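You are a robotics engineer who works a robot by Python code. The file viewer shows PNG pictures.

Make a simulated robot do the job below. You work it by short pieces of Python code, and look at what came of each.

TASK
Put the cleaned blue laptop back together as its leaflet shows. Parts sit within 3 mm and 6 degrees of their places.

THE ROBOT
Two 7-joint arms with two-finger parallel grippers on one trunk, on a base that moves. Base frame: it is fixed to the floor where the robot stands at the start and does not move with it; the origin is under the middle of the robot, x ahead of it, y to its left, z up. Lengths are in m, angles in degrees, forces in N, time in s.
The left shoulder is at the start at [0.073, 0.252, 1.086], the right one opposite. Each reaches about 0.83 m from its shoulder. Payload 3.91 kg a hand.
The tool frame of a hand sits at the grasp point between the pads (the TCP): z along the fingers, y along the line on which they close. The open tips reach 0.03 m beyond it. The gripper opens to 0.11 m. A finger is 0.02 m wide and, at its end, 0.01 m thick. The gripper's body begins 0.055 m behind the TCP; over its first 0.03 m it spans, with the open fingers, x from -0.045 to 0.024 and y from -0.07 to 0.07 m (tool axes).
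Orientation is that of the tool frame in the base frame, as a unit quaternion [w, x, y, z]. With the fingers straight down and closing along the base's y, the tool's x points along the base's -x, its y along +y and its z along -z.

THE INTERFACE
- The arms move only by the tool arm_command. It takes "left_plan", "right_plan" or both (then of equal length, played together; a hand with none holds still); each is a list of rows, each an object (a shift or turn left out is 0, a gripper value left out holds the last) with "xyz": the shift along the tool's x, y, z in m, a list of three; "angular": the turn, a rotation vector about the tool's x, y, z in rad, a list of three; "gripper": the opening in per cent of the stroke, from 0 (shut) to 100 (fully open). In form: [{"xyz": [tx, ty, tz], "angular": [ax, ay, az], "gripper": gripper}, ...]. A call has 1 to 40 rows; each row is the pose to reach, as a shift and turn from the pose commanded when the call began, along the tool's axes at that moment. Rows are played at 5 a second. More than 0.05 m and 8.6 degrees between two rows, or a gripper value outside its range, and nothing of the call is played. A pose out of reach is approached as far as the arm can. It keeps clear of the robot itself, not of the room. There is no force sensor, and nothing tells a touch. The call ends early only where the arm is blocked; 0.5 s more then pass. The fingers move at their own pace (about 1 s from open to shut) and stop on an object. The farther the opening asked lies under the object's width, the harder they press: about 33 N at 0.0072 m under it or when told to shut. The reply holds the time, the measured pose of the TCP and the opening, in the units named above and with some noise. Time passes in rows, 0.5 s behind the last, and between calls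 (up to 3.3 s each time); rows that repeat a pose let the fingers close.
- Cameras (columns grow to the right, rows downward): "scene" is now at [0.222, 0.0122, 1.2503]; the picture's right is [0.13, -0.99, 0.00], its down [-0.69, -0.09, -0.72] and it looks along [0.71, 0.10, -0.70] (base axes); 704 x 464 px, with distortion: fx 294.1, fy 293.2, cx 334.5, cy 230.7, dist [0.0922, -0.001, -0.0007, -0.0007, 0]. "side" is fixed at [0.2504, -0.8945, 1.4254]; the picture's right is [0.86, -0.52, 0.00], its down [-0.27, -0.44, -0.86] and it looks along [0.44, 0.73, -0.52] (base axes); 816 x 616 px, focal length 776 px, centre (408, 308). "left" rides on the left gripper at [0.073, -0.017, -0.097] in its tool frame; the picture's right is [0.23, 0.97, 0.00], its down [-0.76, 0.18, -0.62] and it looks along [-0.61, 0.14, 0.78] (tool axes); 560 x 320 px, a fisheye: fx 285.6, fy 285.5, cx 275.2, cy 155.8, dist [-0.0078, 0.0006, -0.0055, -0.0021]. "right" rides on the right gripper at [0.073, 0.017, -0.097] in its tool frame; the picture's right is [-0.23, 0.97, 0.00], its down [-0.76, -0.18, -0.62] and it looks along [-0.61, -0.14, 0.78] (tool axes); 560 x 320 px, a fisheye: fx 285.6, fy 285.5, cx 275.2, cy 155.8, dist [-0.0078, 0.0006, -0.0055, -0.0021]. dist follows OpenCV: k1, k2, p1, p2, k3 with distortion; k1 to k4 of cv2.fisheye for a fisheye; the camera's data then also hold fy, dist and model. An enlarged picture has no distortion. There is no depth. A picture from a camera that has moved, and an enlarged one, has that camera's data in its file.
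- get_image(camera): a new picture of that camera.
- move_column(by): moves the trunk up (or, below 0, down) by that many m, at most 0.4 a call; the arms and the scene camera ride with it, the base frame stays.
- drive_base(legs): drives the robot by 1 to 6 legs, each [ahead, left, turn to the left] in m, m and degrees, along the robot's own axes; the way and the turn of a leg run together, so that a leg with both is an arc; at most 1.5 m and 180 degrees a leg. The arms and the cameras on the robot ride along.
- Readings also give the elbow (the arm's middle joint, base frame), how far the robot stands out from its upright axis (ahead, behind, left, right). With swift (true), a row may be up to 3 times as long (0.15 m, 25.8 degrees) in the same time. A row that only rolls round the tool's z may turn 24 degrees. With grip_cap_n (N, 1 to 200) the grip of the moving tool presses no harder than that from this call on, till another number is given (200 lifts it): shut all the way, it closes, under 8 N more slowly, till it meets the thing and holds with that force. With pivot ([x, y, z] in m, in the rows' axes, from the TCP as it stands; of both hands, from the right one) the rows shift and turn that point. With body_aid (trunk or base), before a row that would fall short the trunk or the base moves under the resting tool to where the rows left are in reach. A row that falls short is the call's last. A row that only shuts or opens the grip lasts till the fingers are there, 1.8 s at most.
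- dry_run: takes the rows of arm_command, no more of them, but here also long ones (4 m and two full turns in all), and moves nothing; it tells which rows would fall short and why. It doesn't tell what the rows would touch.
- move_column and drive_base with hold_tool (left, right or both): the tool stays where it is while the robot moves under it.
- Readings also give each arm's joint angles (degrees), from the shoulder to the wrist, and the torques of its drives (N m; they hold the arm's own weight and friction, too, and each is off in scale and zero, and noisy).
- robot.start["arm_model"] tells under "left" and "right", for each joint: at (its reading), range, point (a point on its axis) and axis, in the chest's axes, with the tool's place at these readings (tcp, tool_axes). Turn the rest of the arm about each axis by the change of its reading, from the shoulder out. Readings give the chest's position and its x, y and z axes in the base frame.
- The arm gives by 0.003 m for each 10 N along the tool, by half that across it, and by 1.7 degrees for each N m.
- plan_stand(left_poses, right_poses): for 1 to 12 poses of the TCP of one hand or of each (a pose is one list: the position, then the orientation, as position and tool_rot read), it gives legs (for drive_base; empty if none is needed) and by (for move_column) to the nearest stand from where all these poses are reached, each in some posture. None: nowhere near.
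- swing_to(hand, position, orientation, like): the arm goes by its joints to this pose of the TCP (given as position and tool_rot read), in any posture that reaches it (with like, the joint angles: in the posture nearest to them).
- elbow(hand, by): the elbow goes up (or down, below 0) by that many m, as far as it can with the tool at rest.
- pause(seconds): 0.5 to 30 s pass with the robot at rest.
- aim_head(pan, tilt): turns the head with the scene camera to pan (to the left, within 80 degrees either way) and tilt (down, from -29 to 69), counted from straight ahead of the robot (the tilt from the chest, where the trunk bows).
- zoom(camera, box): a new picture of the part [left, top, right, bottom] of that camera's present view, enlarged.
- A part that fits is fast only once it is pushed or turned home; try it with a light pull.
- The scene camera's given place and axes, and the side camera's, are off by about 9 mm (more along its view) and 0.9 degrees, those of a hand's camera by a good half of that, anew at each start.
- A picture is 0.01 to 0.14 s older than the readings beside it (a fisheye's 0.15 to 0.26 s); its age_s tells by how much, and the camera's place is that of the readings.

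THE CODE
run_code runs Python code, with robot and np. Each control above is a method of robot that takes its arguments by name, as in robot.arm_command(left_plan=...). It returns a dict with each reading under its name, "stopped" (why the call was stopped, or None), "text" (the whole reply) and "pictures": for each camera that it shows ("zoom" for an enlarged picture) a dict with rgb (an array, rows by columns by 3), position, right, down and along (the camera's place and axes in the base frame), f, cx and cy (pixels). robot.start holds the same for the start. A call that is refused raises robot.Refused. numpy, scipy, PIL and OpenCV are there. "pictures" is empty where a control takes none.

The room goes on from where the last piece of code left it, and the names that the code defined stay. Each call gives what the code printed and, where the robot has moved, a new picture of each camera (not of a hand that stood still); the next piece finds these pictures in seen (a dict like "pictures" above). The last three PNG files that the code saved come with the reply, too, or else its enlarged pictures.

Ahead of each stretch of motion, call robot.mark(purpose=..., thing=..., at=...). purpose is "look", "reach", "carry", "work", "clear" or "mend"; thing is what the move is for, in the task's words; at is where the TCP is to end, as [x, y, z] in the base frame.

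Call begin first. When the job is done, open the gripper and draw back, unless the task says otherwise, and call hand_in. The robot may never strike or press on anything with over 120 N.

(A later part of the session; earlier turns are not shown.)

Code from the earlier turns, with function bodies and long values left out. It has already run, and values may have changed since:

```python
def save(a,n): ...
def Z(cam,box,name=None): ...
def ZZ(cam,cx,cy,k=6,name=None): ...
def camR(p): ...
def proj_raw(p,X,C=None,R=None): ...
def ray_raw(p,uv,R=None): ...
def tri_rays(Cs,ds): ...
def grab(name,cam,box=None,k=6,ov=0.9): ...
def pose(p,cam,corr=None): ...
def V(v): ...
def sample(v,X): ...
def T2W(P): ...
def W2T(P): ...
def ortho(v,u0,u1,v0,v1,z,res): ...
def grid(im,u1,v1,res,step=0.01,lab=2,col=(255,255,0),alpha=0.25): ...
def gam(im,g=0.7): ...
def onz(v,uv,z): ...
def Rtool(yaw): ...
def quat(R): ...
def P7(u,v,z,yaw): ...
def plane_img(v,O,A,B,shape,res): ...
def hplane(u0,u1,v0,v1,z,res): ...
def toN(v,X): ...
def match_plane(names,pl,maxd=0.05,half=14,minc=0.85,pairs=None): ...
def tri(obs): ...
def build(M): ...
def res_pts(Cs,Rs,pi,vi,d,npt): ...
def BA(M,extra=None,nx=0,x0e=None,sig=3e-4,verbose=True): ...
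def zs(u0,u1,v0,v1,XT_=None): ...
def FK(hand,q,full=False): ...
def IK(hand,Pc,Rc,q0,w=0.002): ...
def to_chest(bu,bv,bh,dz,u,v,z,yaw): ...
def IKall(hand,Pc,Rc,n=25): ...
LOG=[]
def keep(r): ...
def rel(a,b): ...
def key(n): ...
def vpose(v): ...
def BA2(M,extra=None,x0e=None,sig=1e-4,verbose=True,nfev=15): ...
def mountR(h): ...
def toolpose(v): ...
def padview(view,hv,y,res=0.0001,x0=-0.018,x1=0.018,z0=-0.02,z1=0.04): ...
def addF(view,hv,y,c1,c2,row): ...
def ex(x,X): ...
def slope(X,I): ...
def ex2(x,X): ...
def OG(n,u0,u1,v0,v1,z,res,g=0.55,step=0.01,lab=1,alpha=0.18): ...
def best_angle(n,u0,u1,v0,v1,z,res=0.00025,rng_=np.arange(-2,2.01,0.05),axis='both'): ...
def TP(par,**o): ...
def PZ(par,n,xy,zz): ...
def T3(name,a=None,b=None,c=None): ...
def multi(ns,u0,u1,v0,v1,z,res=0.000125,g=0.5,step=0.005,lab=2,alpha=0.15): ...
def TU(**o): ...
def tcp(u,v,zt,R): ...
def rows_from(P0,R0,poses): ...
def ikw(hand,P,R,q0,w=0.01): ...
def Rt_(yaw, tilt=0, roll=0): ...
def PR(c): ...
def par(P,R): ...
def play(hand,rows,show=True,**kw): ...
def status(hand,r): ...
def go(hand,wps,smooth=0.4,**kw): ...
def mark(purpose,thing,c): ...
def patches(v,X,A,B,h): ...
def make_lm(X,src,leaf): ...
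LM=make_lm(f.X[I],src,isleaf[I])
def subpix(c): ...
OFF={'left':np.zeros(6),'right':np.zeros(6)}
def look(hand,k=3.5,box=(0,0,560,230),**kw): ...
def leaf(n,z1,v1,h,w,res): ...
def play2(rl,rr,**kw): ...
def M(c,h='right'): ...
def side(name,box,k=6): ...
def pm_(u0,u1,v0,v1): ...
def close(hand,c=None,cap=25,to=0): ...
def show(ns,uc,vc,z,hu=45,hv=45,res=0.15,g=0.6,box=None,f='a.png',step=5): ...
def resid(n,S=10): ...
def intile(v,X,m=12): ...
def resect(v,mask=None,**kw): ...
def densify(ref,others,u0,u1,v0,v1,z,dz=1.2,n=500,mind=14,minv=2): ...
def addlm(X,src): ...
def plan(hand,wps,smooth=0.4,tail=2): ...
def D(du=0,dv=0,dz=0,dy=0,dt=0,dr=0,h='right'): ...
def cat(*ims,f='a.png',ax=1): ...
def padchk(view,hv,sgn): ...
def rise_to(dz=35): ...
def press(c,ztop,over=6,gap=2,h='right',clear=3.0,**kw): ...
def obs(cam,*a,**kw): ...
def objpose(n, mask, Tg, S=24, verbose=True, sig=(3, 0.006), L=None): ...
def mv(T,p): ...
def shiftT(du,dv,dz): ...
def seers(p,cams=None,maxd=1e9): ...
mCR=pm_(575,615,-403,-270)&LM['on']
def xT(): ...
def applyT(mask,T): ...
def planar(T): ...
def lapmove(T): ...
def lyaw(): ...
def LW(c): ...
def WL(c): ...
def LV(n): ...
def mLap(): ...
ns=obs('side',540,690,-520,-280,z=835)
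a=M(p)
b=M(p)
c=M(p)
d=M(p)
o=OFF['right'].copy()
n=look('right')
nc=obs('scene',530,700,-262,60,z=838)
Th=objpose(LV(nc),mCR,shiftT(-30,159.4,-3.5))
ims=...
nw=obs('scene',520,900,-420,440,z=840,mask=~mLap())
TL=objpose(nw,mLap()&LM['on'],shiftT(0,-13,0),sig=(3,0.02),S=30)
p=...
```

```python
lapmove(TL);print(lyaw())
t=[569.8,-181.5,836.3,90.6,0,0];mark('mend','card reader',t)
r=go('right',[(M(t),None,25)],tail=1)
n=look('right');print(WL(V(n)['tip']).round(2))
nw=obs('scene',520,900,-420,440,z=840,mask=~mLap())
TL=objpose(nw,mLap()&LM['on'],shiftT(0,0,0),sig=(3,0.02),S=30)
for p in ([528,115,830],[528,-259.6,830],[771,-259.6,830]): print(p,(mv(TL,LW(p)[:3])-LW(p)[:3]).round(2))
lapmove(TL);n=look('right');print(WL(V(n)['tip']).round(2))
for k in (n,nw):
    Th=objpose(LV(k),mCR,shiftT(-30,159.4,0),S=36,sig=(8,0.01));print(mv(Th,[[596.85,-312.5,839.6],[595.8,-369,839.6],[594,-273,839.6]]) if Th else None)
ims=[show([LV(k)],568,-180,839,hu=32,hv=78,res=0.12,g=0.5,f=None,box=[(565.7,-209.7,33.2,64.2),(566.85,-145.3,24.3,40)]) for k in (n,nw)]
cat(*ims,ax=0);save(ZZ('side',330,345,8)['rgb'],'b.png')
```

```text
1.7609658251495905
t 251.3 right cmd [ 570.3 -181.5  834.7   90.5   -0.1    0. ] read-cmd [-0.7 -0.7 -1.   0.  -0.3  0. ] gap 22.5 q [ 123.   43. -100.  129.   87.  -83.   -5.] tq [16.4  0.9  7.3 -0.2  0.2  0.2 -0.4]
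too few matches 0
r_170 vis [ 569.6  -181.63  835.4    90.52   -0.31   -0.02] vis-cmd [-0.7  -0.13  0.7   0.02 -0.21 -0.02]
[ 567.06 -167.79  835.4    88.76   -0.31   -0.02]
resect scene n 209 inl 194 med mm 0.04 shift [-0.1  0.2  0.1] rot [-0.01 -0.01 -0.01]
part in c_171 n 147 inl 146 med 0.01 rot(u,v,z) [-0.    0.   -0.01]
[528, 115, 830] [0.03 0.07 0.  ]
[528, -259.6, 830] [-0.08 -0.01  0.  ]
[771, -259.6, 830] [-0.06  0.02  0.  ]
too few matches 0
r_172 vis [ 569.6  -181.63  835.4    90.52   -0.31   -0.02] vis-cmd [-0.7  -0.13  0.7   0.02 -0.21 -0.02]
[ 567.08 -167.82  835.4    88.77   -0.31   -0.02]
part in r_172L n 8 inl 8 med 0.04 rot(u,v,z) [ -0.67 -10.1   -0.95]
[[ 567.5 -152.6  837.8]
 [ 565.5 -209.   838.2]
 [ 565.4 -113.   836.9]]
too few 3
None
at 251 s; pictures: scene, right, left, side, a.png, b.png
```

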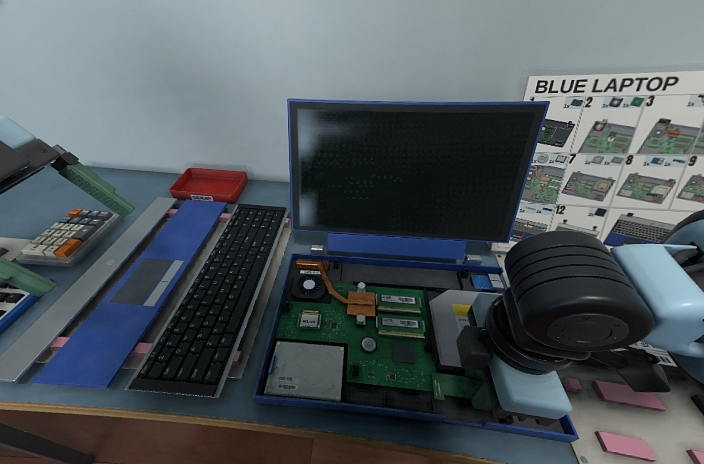

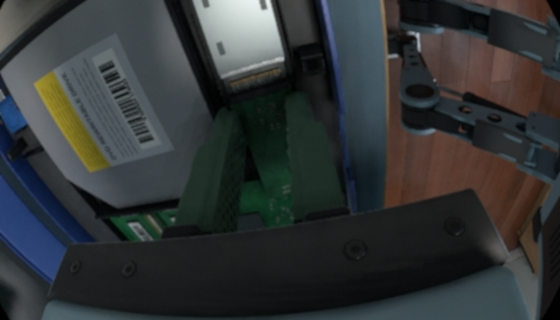

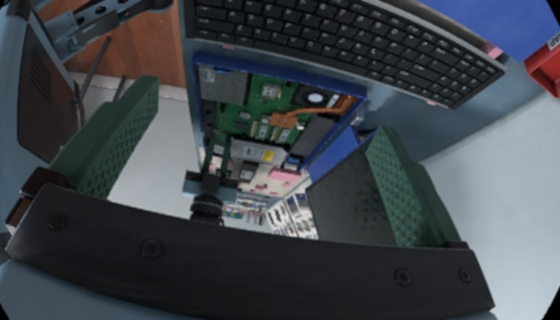

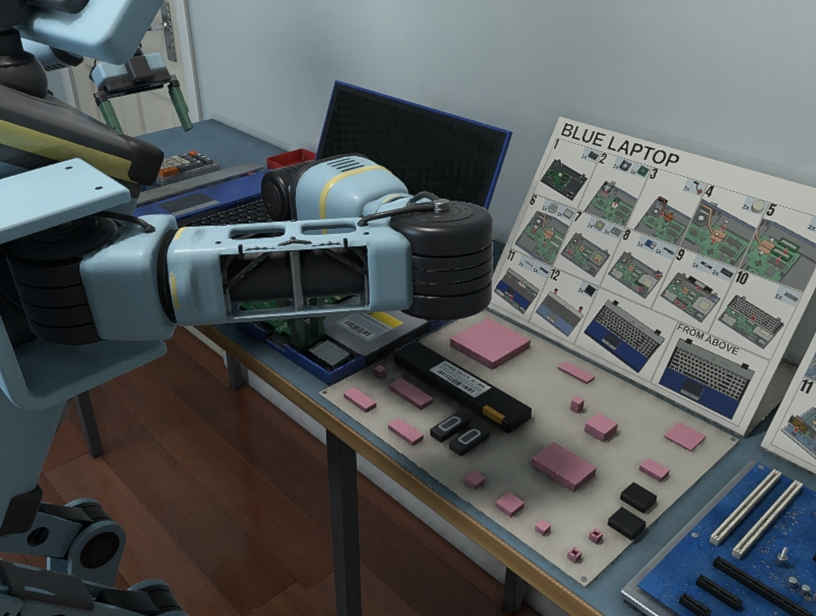

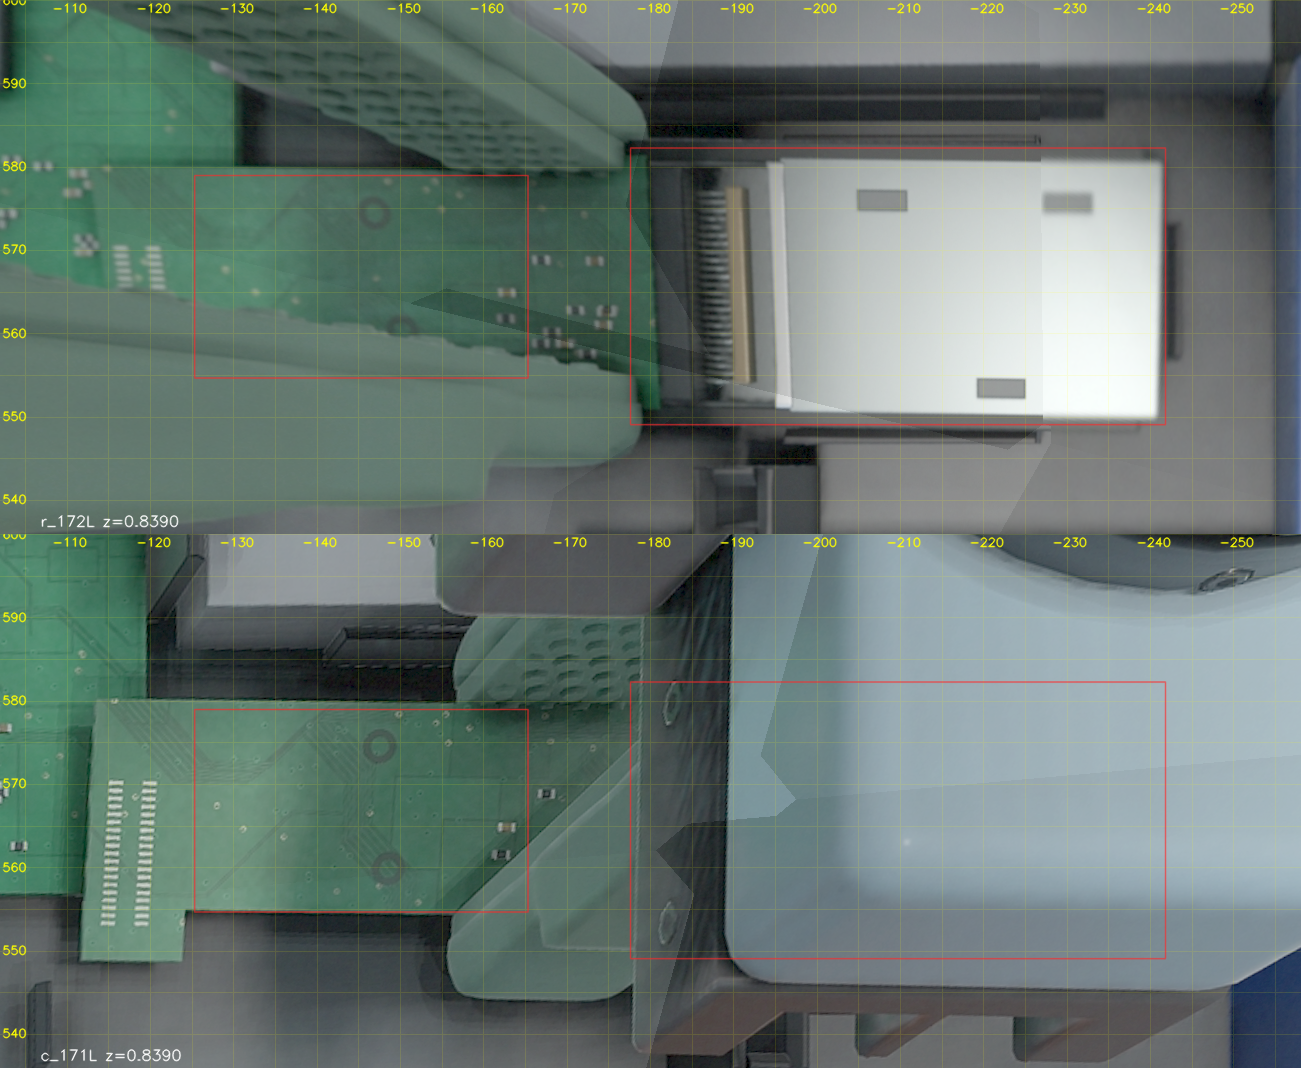

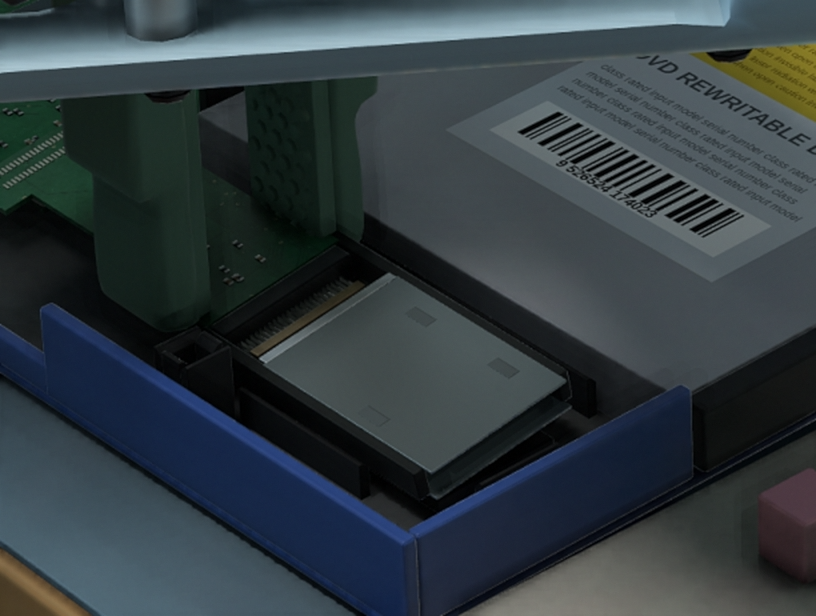

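```python
OFF['right']=np.array([-0.7,-0.1,1.2,0.05,-0.1,0.0])
c=D(-1.0,0,0.3)
play('right',np.array([np.r_[c,0],np.r_[c,29]]),grip_cap_n=10)
def lapcheck(verbose=True,apply=True):
    nw=obs('scene',520,900,-420,440,z=840,mask=~mLap(),verbose=False)
    TL=objpose(nw,mLap()&LM['on'],shiftT(0,0,0),sig=(3,0.02),S=30,verbose=False)
    if TL is None: return nw
    d=np.array([mv(TL,LW(p)[:3])-LW(p)[:3] for p in ([528,115,830],[771,-259.6,830])])
    print('laptop moved',d[:,:2].round(1).tolist())
    if apply and np.abs(d[:,:2]).max()>0.3: lapmove(TL)
    return nw
nw=lapcheck();n=look('right');print(WL(V(n)['tip']).round(2))
for k in (n,nw):
    Th=objpose(LV(k),mCR,shiftT(-30,159.4,-3),S=30,sig=(8,0.01));print(mv(Th,[[596.85,-312.5,839.6],[595.8,-369,839.6],[594,-273,839.6]]) if Th else None)
ims=[show([LV(k)],568,-180,836.7,hu=32,hv=78,res=0.12,g=0.5,f=None,box=[(565.7,-209.7,33.2,64.2),(566.85,-145.3,24.3,40)]) for k in (n,nw)]
cat(*ims,ax=0);save(ZZ('side',330,345,8)['rgb'],'b.png')
```

```text
t 252.2 right cmd [ 569.3 -181.5  835.    90.5   -0.1    0. ] read-cmd [-0.1  0.7 -0.4  0.2 -0.2  0.1] gap 31.7 q [ 123.   43. -100.  129.   86.  -83.   -5.] tq [16.8  0.6  7.9 -0.9 -0.2  0.3 -0.4]
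laptop moved [[0.0, -0.1], [0.1, 0.0]]
resect right n 3 inl 3 med mm 0.03 shift [-0.2  1.2  1.1] rot [0.03 0.   0.  ]
r_174 vis [ 568.67 -181.26  836.72   90.65   -0.27    0.07] vis-cmd [-0.63  0.24  1.72  0.15 -0.17  0.07]
[ 566.16 -167.42  836.72   88.89   -0.27    0.07]
part in r_174L n 12 inl 11 med 0.05 rot(u,v,z) [ 0.09 -0.11 -0.54]
[[ 567.4 -153.6  836.8]
 [ 565.8 -210.1  836.7]
 [ 564.9 -114.1  836.9]]
part in c_173L n 10 inl 10 med 0.02 rot(u,v,z) [-0.58 -0.07 -0.78]
[[ 567.7 -153.9  835.7]
 [ 565.9 -210.4  836.2]
 [ 565.4 -114.4  835.3]]
at 252 s; pictures: scene, right, side, a.png, b.png
```

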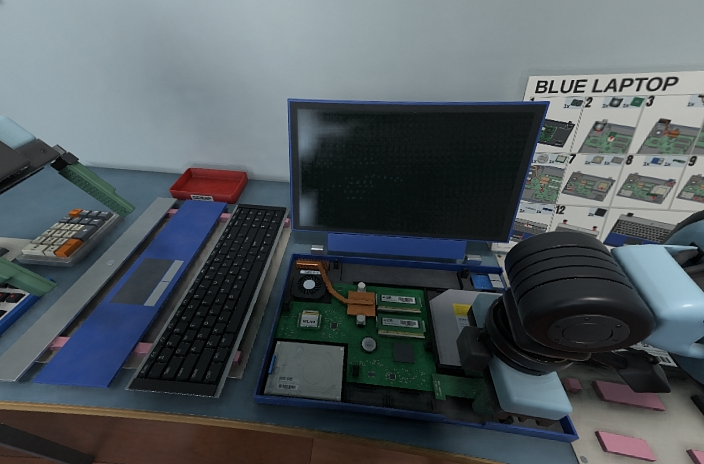

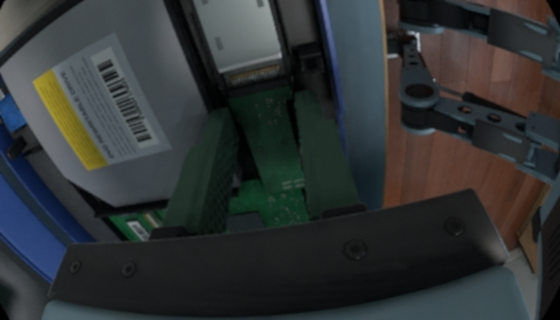

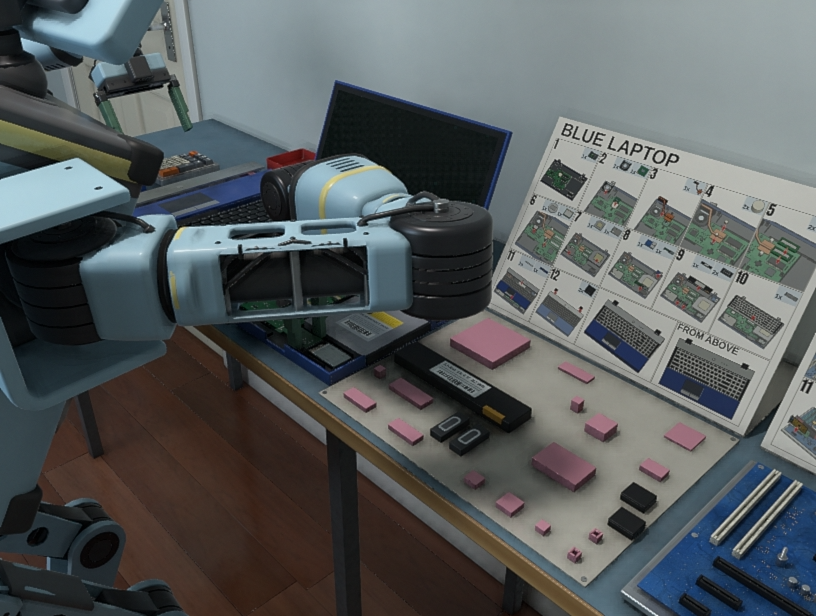

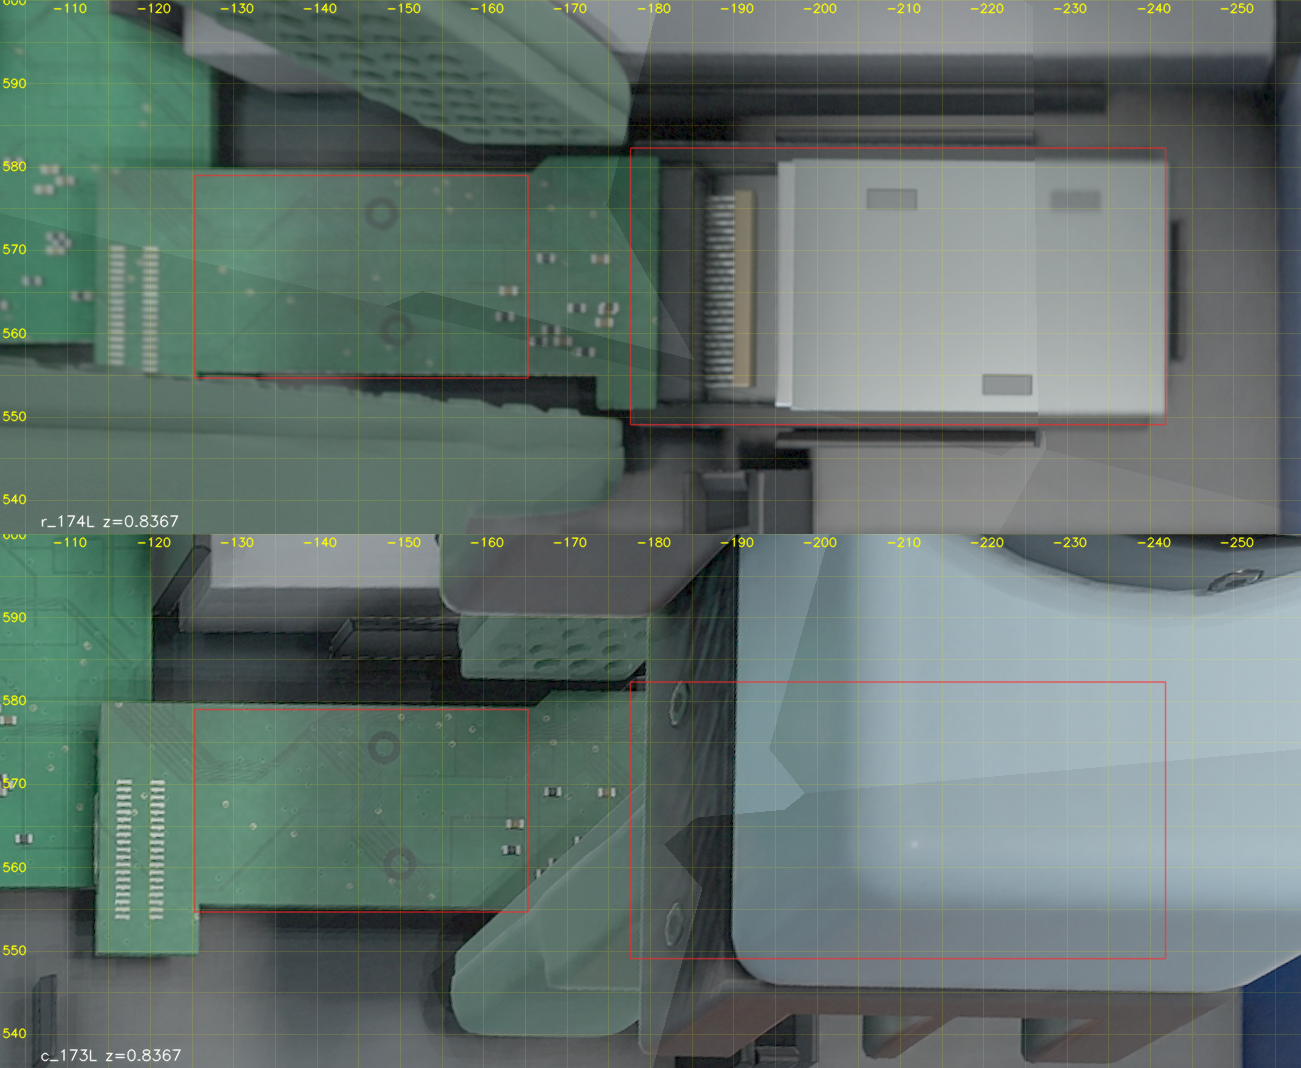

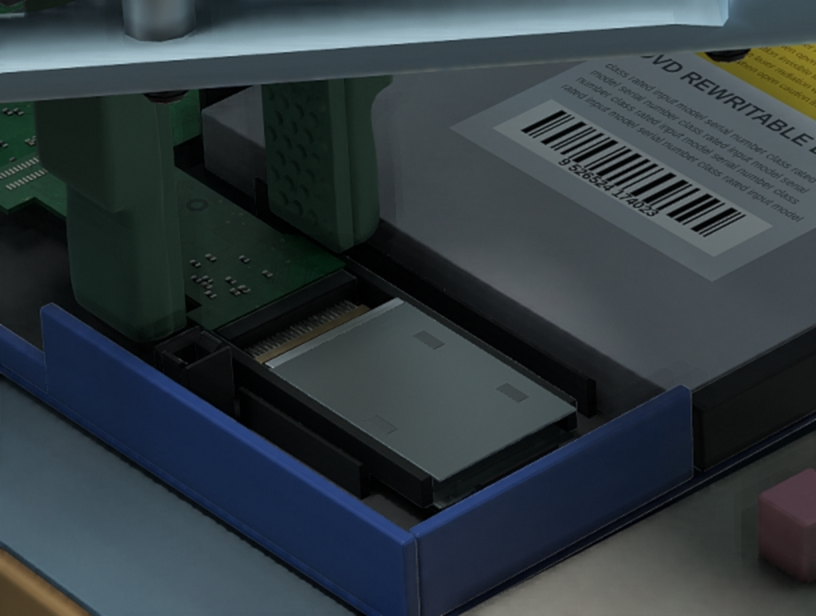

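```python
OFF['right']=np.array([-0.5,0.0,1.7,0.1,-0.1,0.0])
p=LW([565.7,-208,836.7,90,0,0]);mark('work','card reader',p)
a=M(p);a[2]+=14;b=M(p);b[2]+=2.5;d=M(p);d[2]-=6.5
go('right',[(D(0,0,15),None,40),(D(0,-15,16),None,60)],tail=0)
r=go('right',[(a,3,50),(b,3,25),(d,3,13)],tail=1,grip_cap_n=200)
o=OFF['right'].copy();nw=lapcheck();n=look('right');OFF['right']=o
for k in (n,nw):
    Th=objpose(LV(k),mCR,shiftT(-30,159.4,-3.5),sig=(3,0.01));print(mv(Th,[[596.85,-312.5,839.6],[595.8,-369,839.6],[594,-273,839.6]]) if Th else None)
ims=[show([LV(k)],568,-180,835.3,hu=32,hv=78,res=0.12,g=0.5,f=None,box=[(565.7,-209.7,33.2,64.2),(566.85,-145.3,24.3,40)]) for k in (n,nw)]
cat(*ims,ax=0)
```

```text
t 254.4 right cmd [ 569.3 -196.5  851.    90.5   -0.1    0. ] read-cmd [-0.   0.6 -1.   0.2 -0.1 -0. ] gap 30.0 q [125.  46. -98. 130.  89. -84.  -7.] tq [16.2  0.3  7.4 -0.4  0.2  0.1 -0.3]
t 257.1 right cmd [ 570.  -221.8  828.5   91.7    0.1    0. ] read-cmd [-0.4  0.4  5.9  0.  -0.2  0.1] gap 4.0 q [ 123.   50. -100.  131.   86.  -83.  -12.] tq [10.4  0.4  3.  -0.2 -0.   0.7 -0.3]
laptop moved [[0.0, 0.0], [0.1, 0.0]]
too few matches 0
r_176 vis [ 568.85 -222.34  835.24   91.66   -0.14    0.06] vis-cmd [-1.1  -0.51  6.74  0.01 -0.24  0.06]
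too few 2
None
part in c_175L n 17 inl 16 med 0.05 rot(u,v,z) [-0.11 -0.39 -0.64]
[[ 567.8 -153.9  834.2]
 [ 566.1 -210.4  834.3]
 [ 565.3 -114.4  834.1]]
at 257 s; pictures: scene, right, side, a.png
```

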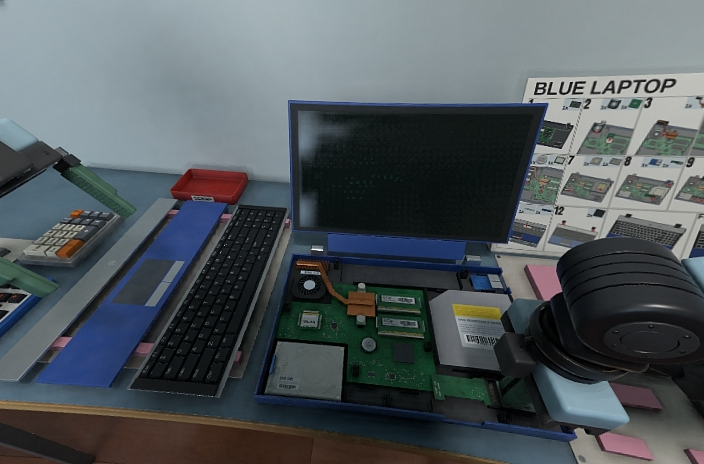

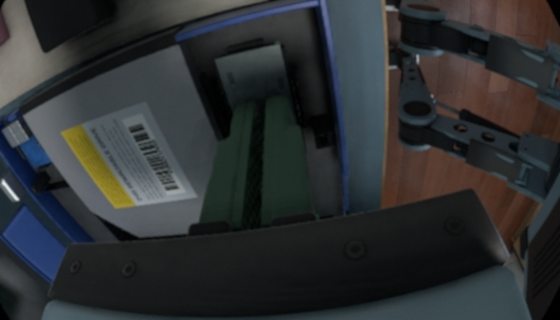

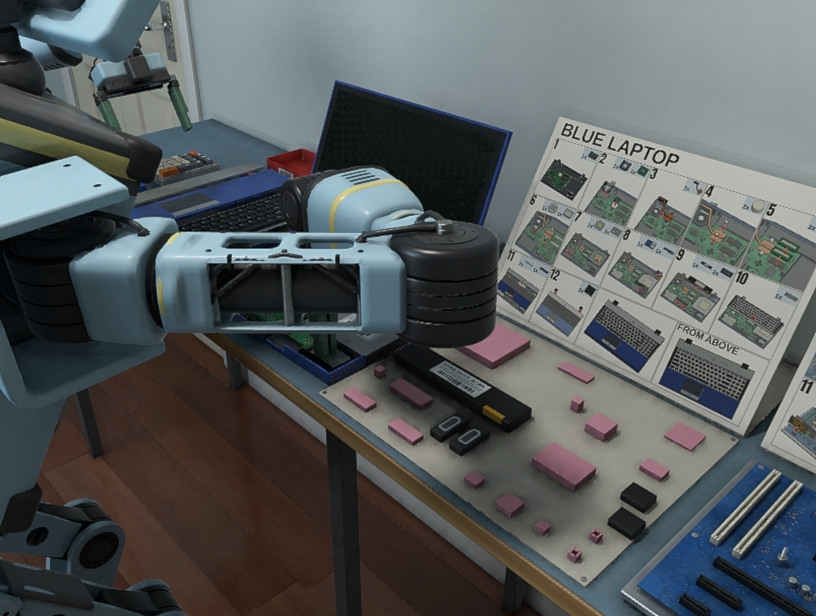

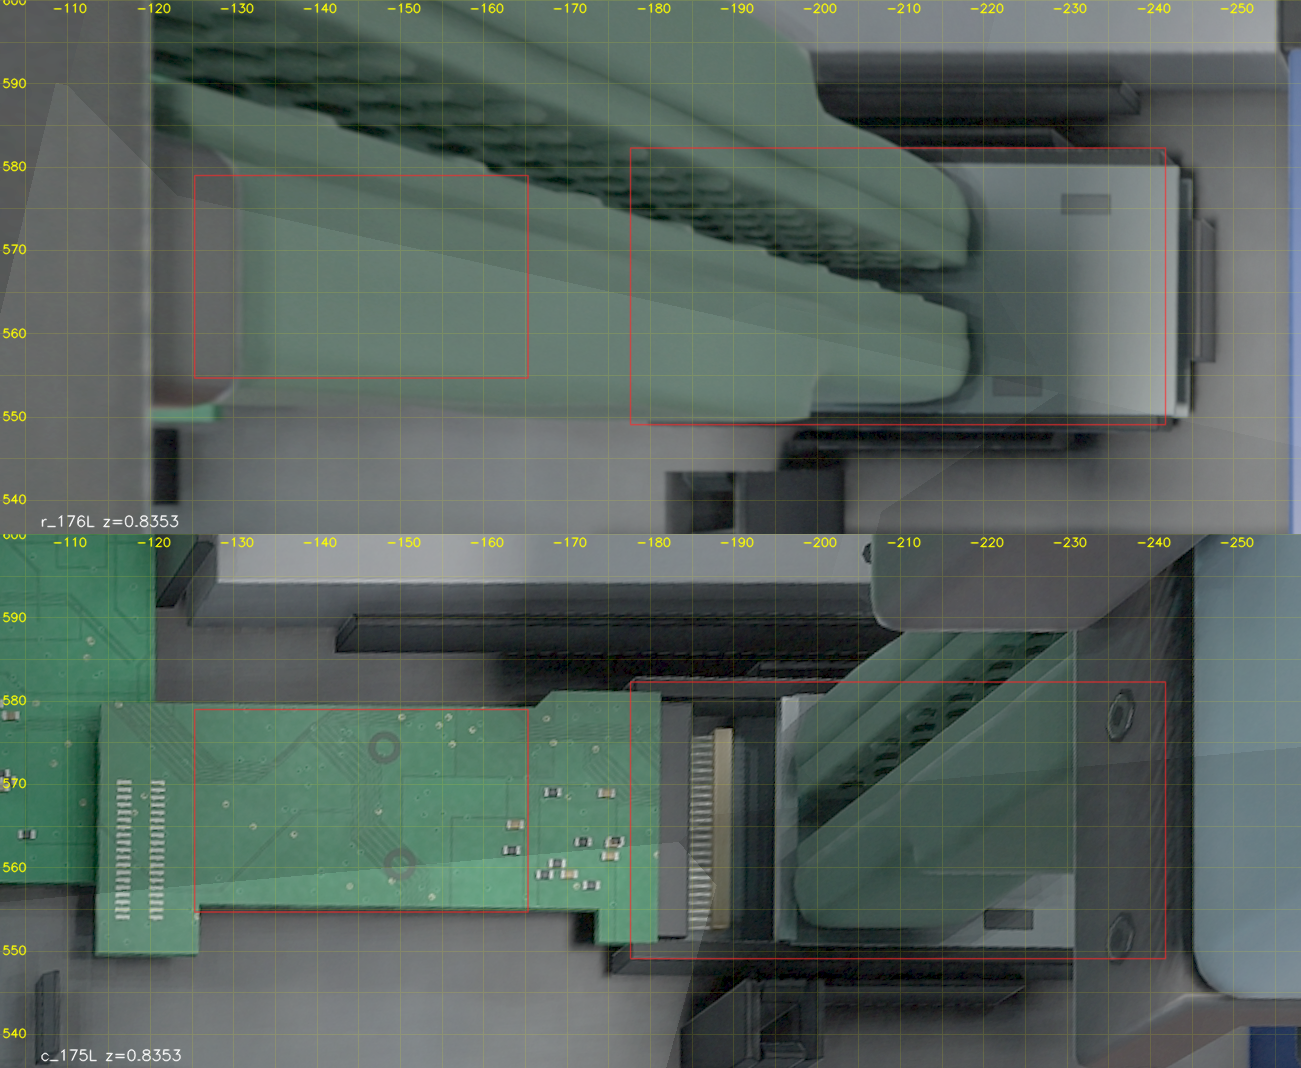

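```python
x=xT();off=~LM['on']
from scipy.cluster.hierarchy import fcluster,linkage
xo=x[off&(x[:,2]<860)];cl=fcluster(linkage(xo*[1,1,4],'single'),22,'distance')
for c in np.unique(cl):
    y=xo[cl==c]
    if len(y)>=3: print(len(y),y.min(0).round(0),y.max(0).round(0),'zmed',np.median(y[:,2]).round(2))
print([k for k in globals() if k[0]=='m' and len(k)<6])
ims=[show([k],735,-340,833.3,hu=60,hv=70,res=0.2,g=0.7,f=None) for k in ('r_146','r_152','c_144')]
cat(*ims,ax=1,f='a.png')
ims=[show([k],640,-592,833.3,hu=45,hv=50,res=0.2,g=0.7,f=None) for k in ('r_143','r_145')]
ns=obs('side',590,690,-650,-540,z=833);ims.append(show([ns],640,-592,833.3,hu=45,hv=50,res=0.2,g=0.7,f=None))
cat(*ims,ax=1,f='b.png')
```

```text
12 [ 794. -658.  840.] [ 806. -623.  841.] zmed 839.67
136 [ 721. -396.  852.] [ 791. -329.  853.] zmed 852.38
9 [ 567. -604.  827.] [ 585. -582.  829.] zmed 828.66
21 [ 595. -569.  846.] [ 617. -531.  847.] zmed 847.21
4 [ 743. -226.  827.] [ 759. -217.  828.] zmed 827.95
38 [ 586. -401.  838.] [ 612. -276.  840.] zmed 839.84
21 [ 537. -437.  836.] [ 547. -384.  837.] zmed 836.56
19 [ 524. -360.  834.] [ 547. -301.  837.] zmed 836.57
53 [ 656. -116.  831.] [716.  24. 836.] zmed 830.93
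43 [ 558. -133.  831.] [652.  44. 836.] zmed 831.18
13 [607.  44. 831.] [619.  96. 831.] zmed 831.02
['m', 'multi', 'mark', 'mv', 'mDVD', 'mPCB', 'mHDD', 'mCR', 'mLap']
at 257 s; pictures: b.png
```

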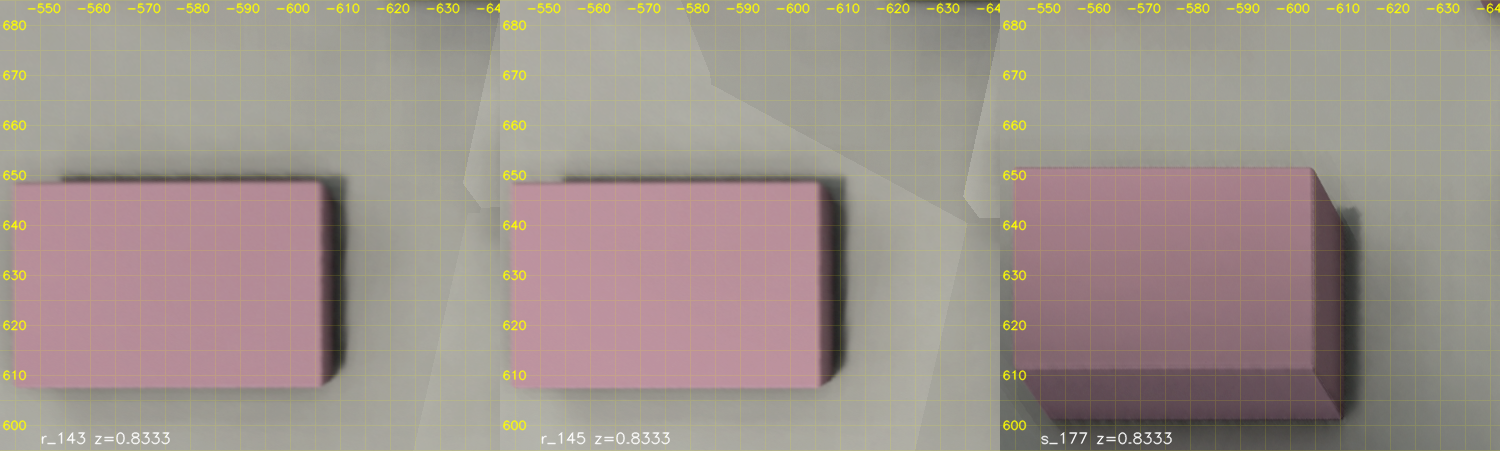

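```python
ims=[show([k],650,-393,842.7,hu=36,hv=115,res=0.15,g=0.5,f=None) for k in ('r_114','r_154','r_74')]
cat(*ims,ax=0,f='a.png')
ims=[show([k],745,-84,826.5,hu=38,hv=122,res=0.15,g=0.5,f=None) for k in ('r_13','r_67','c_153')]
cat(*ims,ax=0,f='b.png')
```

```text
at 257 s; pictures: a.png, b.png
```

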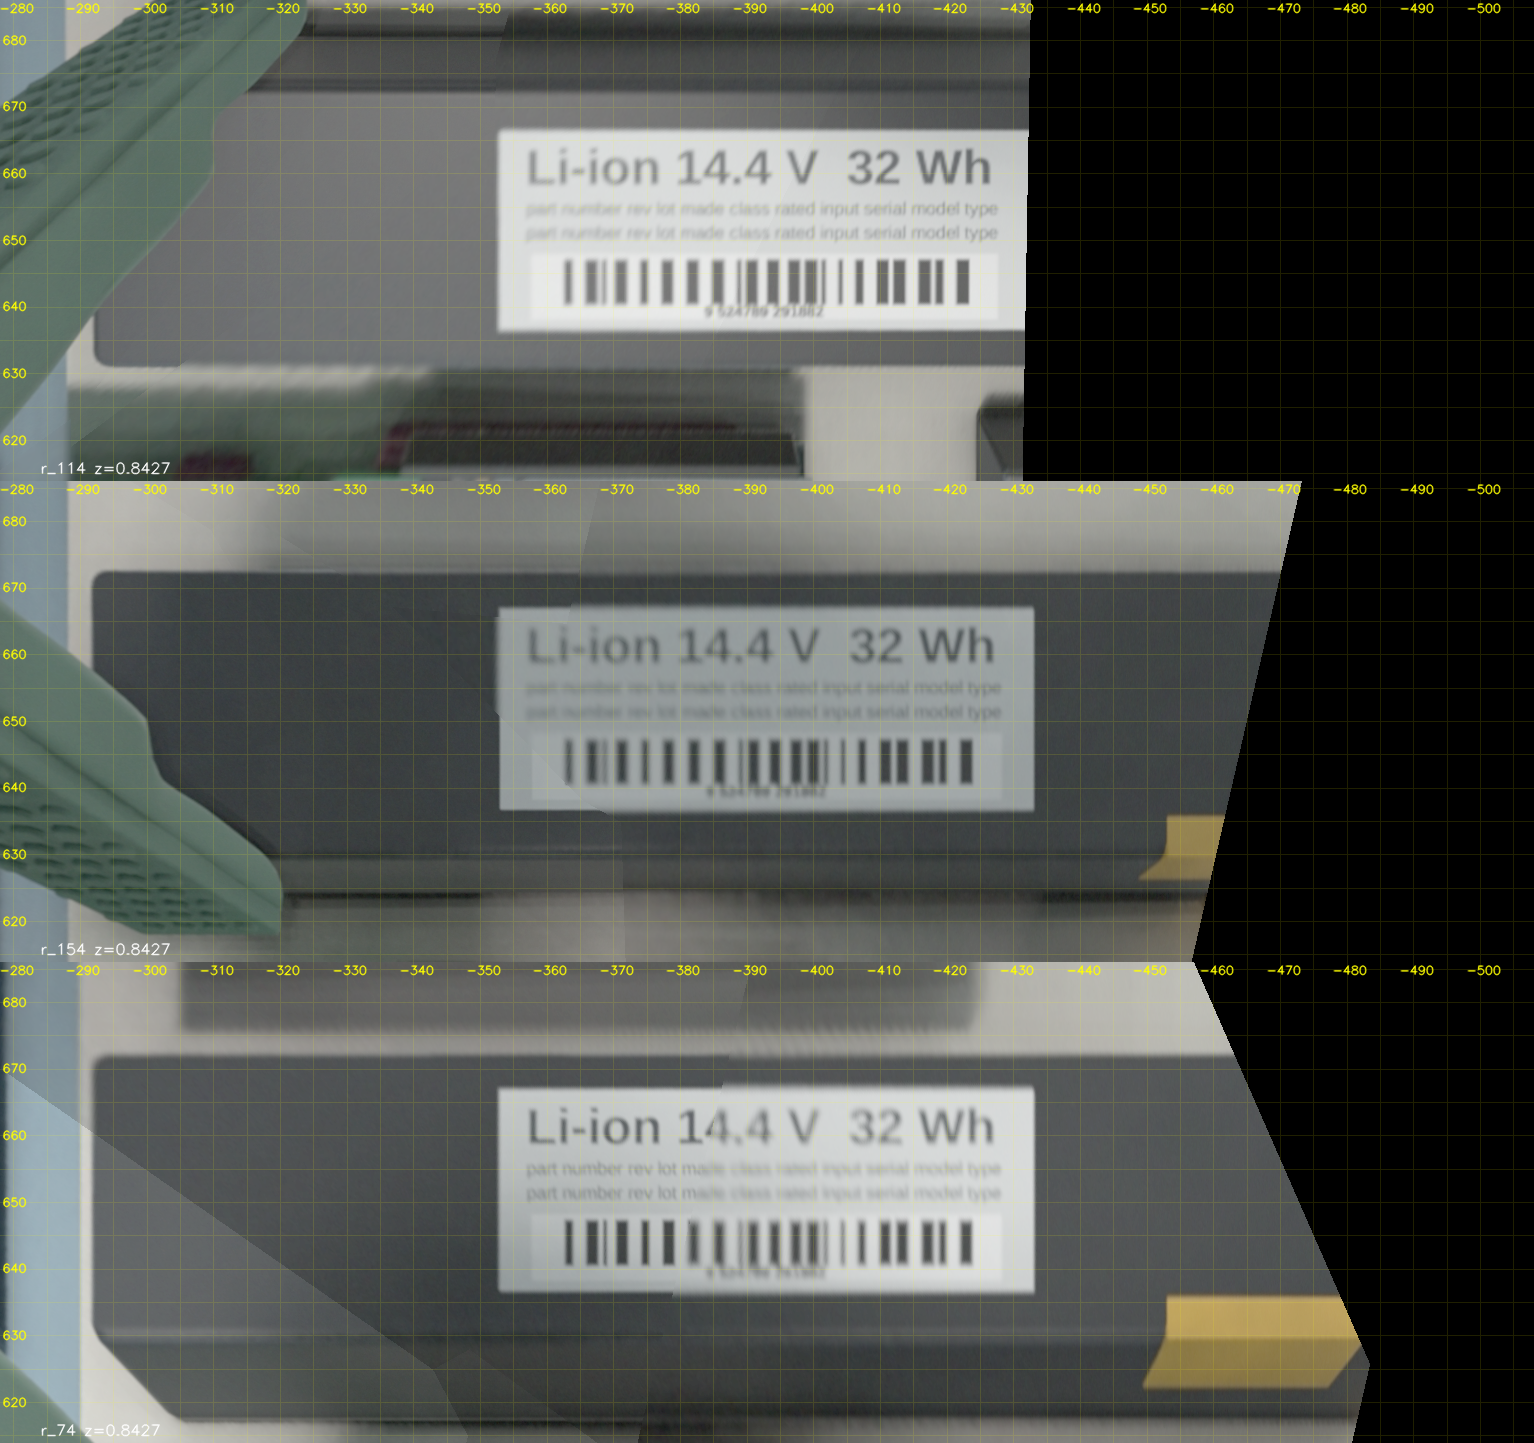

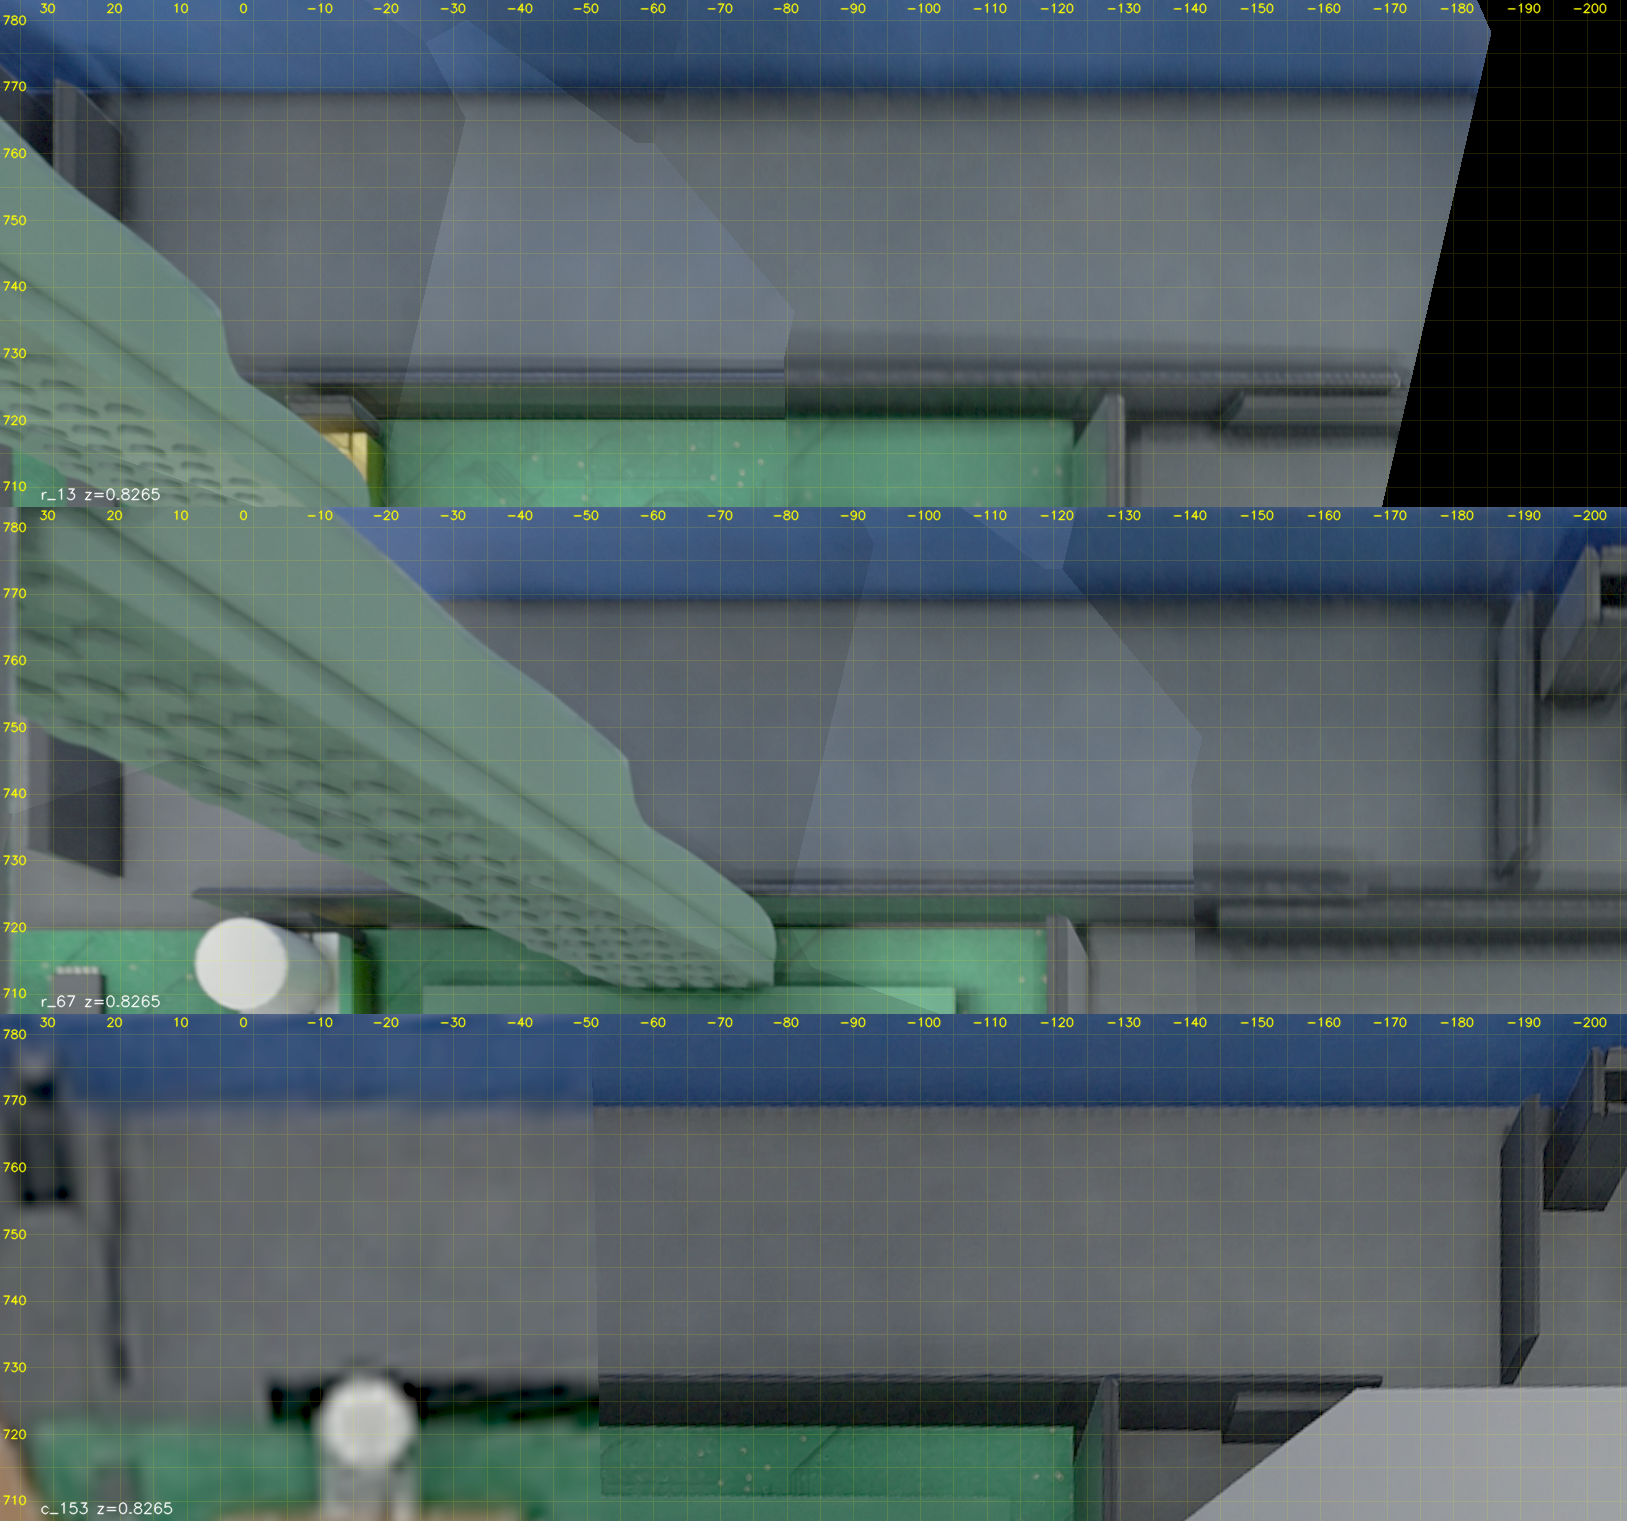

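```python
nc=obs('scene',480,660,-320,-150,z=930,res=False)
ns=obs('side',480,660,-300,-150,z=900,res=False)
print(vpose(V(nc))[0],W2T(vpose(V(nc))[0]),W2T(vpose(V(ns))[0]))
a=show([nc],569,-222,919,hu=85,hv=70,res=0.2,g=0.7,f=None)
b=show([nc],569,-222,949,hu=85,hv=70,res=0.2,g=0.7,f=None)
cat(a,b,f='a.png')
n2=obs('side',740,830,-262,120,z=870,res=False)
save(ZZ('side',420,270,8)['rgb'],'b.png')
n3=obs('scene',760,830,-262,120,z=860)
save(ZZ('scene',470,252,8)['rgb'],'c.png')
```

```text
[0.3978 0.0696 1.2608] [ 0.4034 -0.0185  1.2608] [ 0.0451 -0.9305  1.4331]
no landmarks
at 257 s; pictures: a.png, b.png, c.png
```

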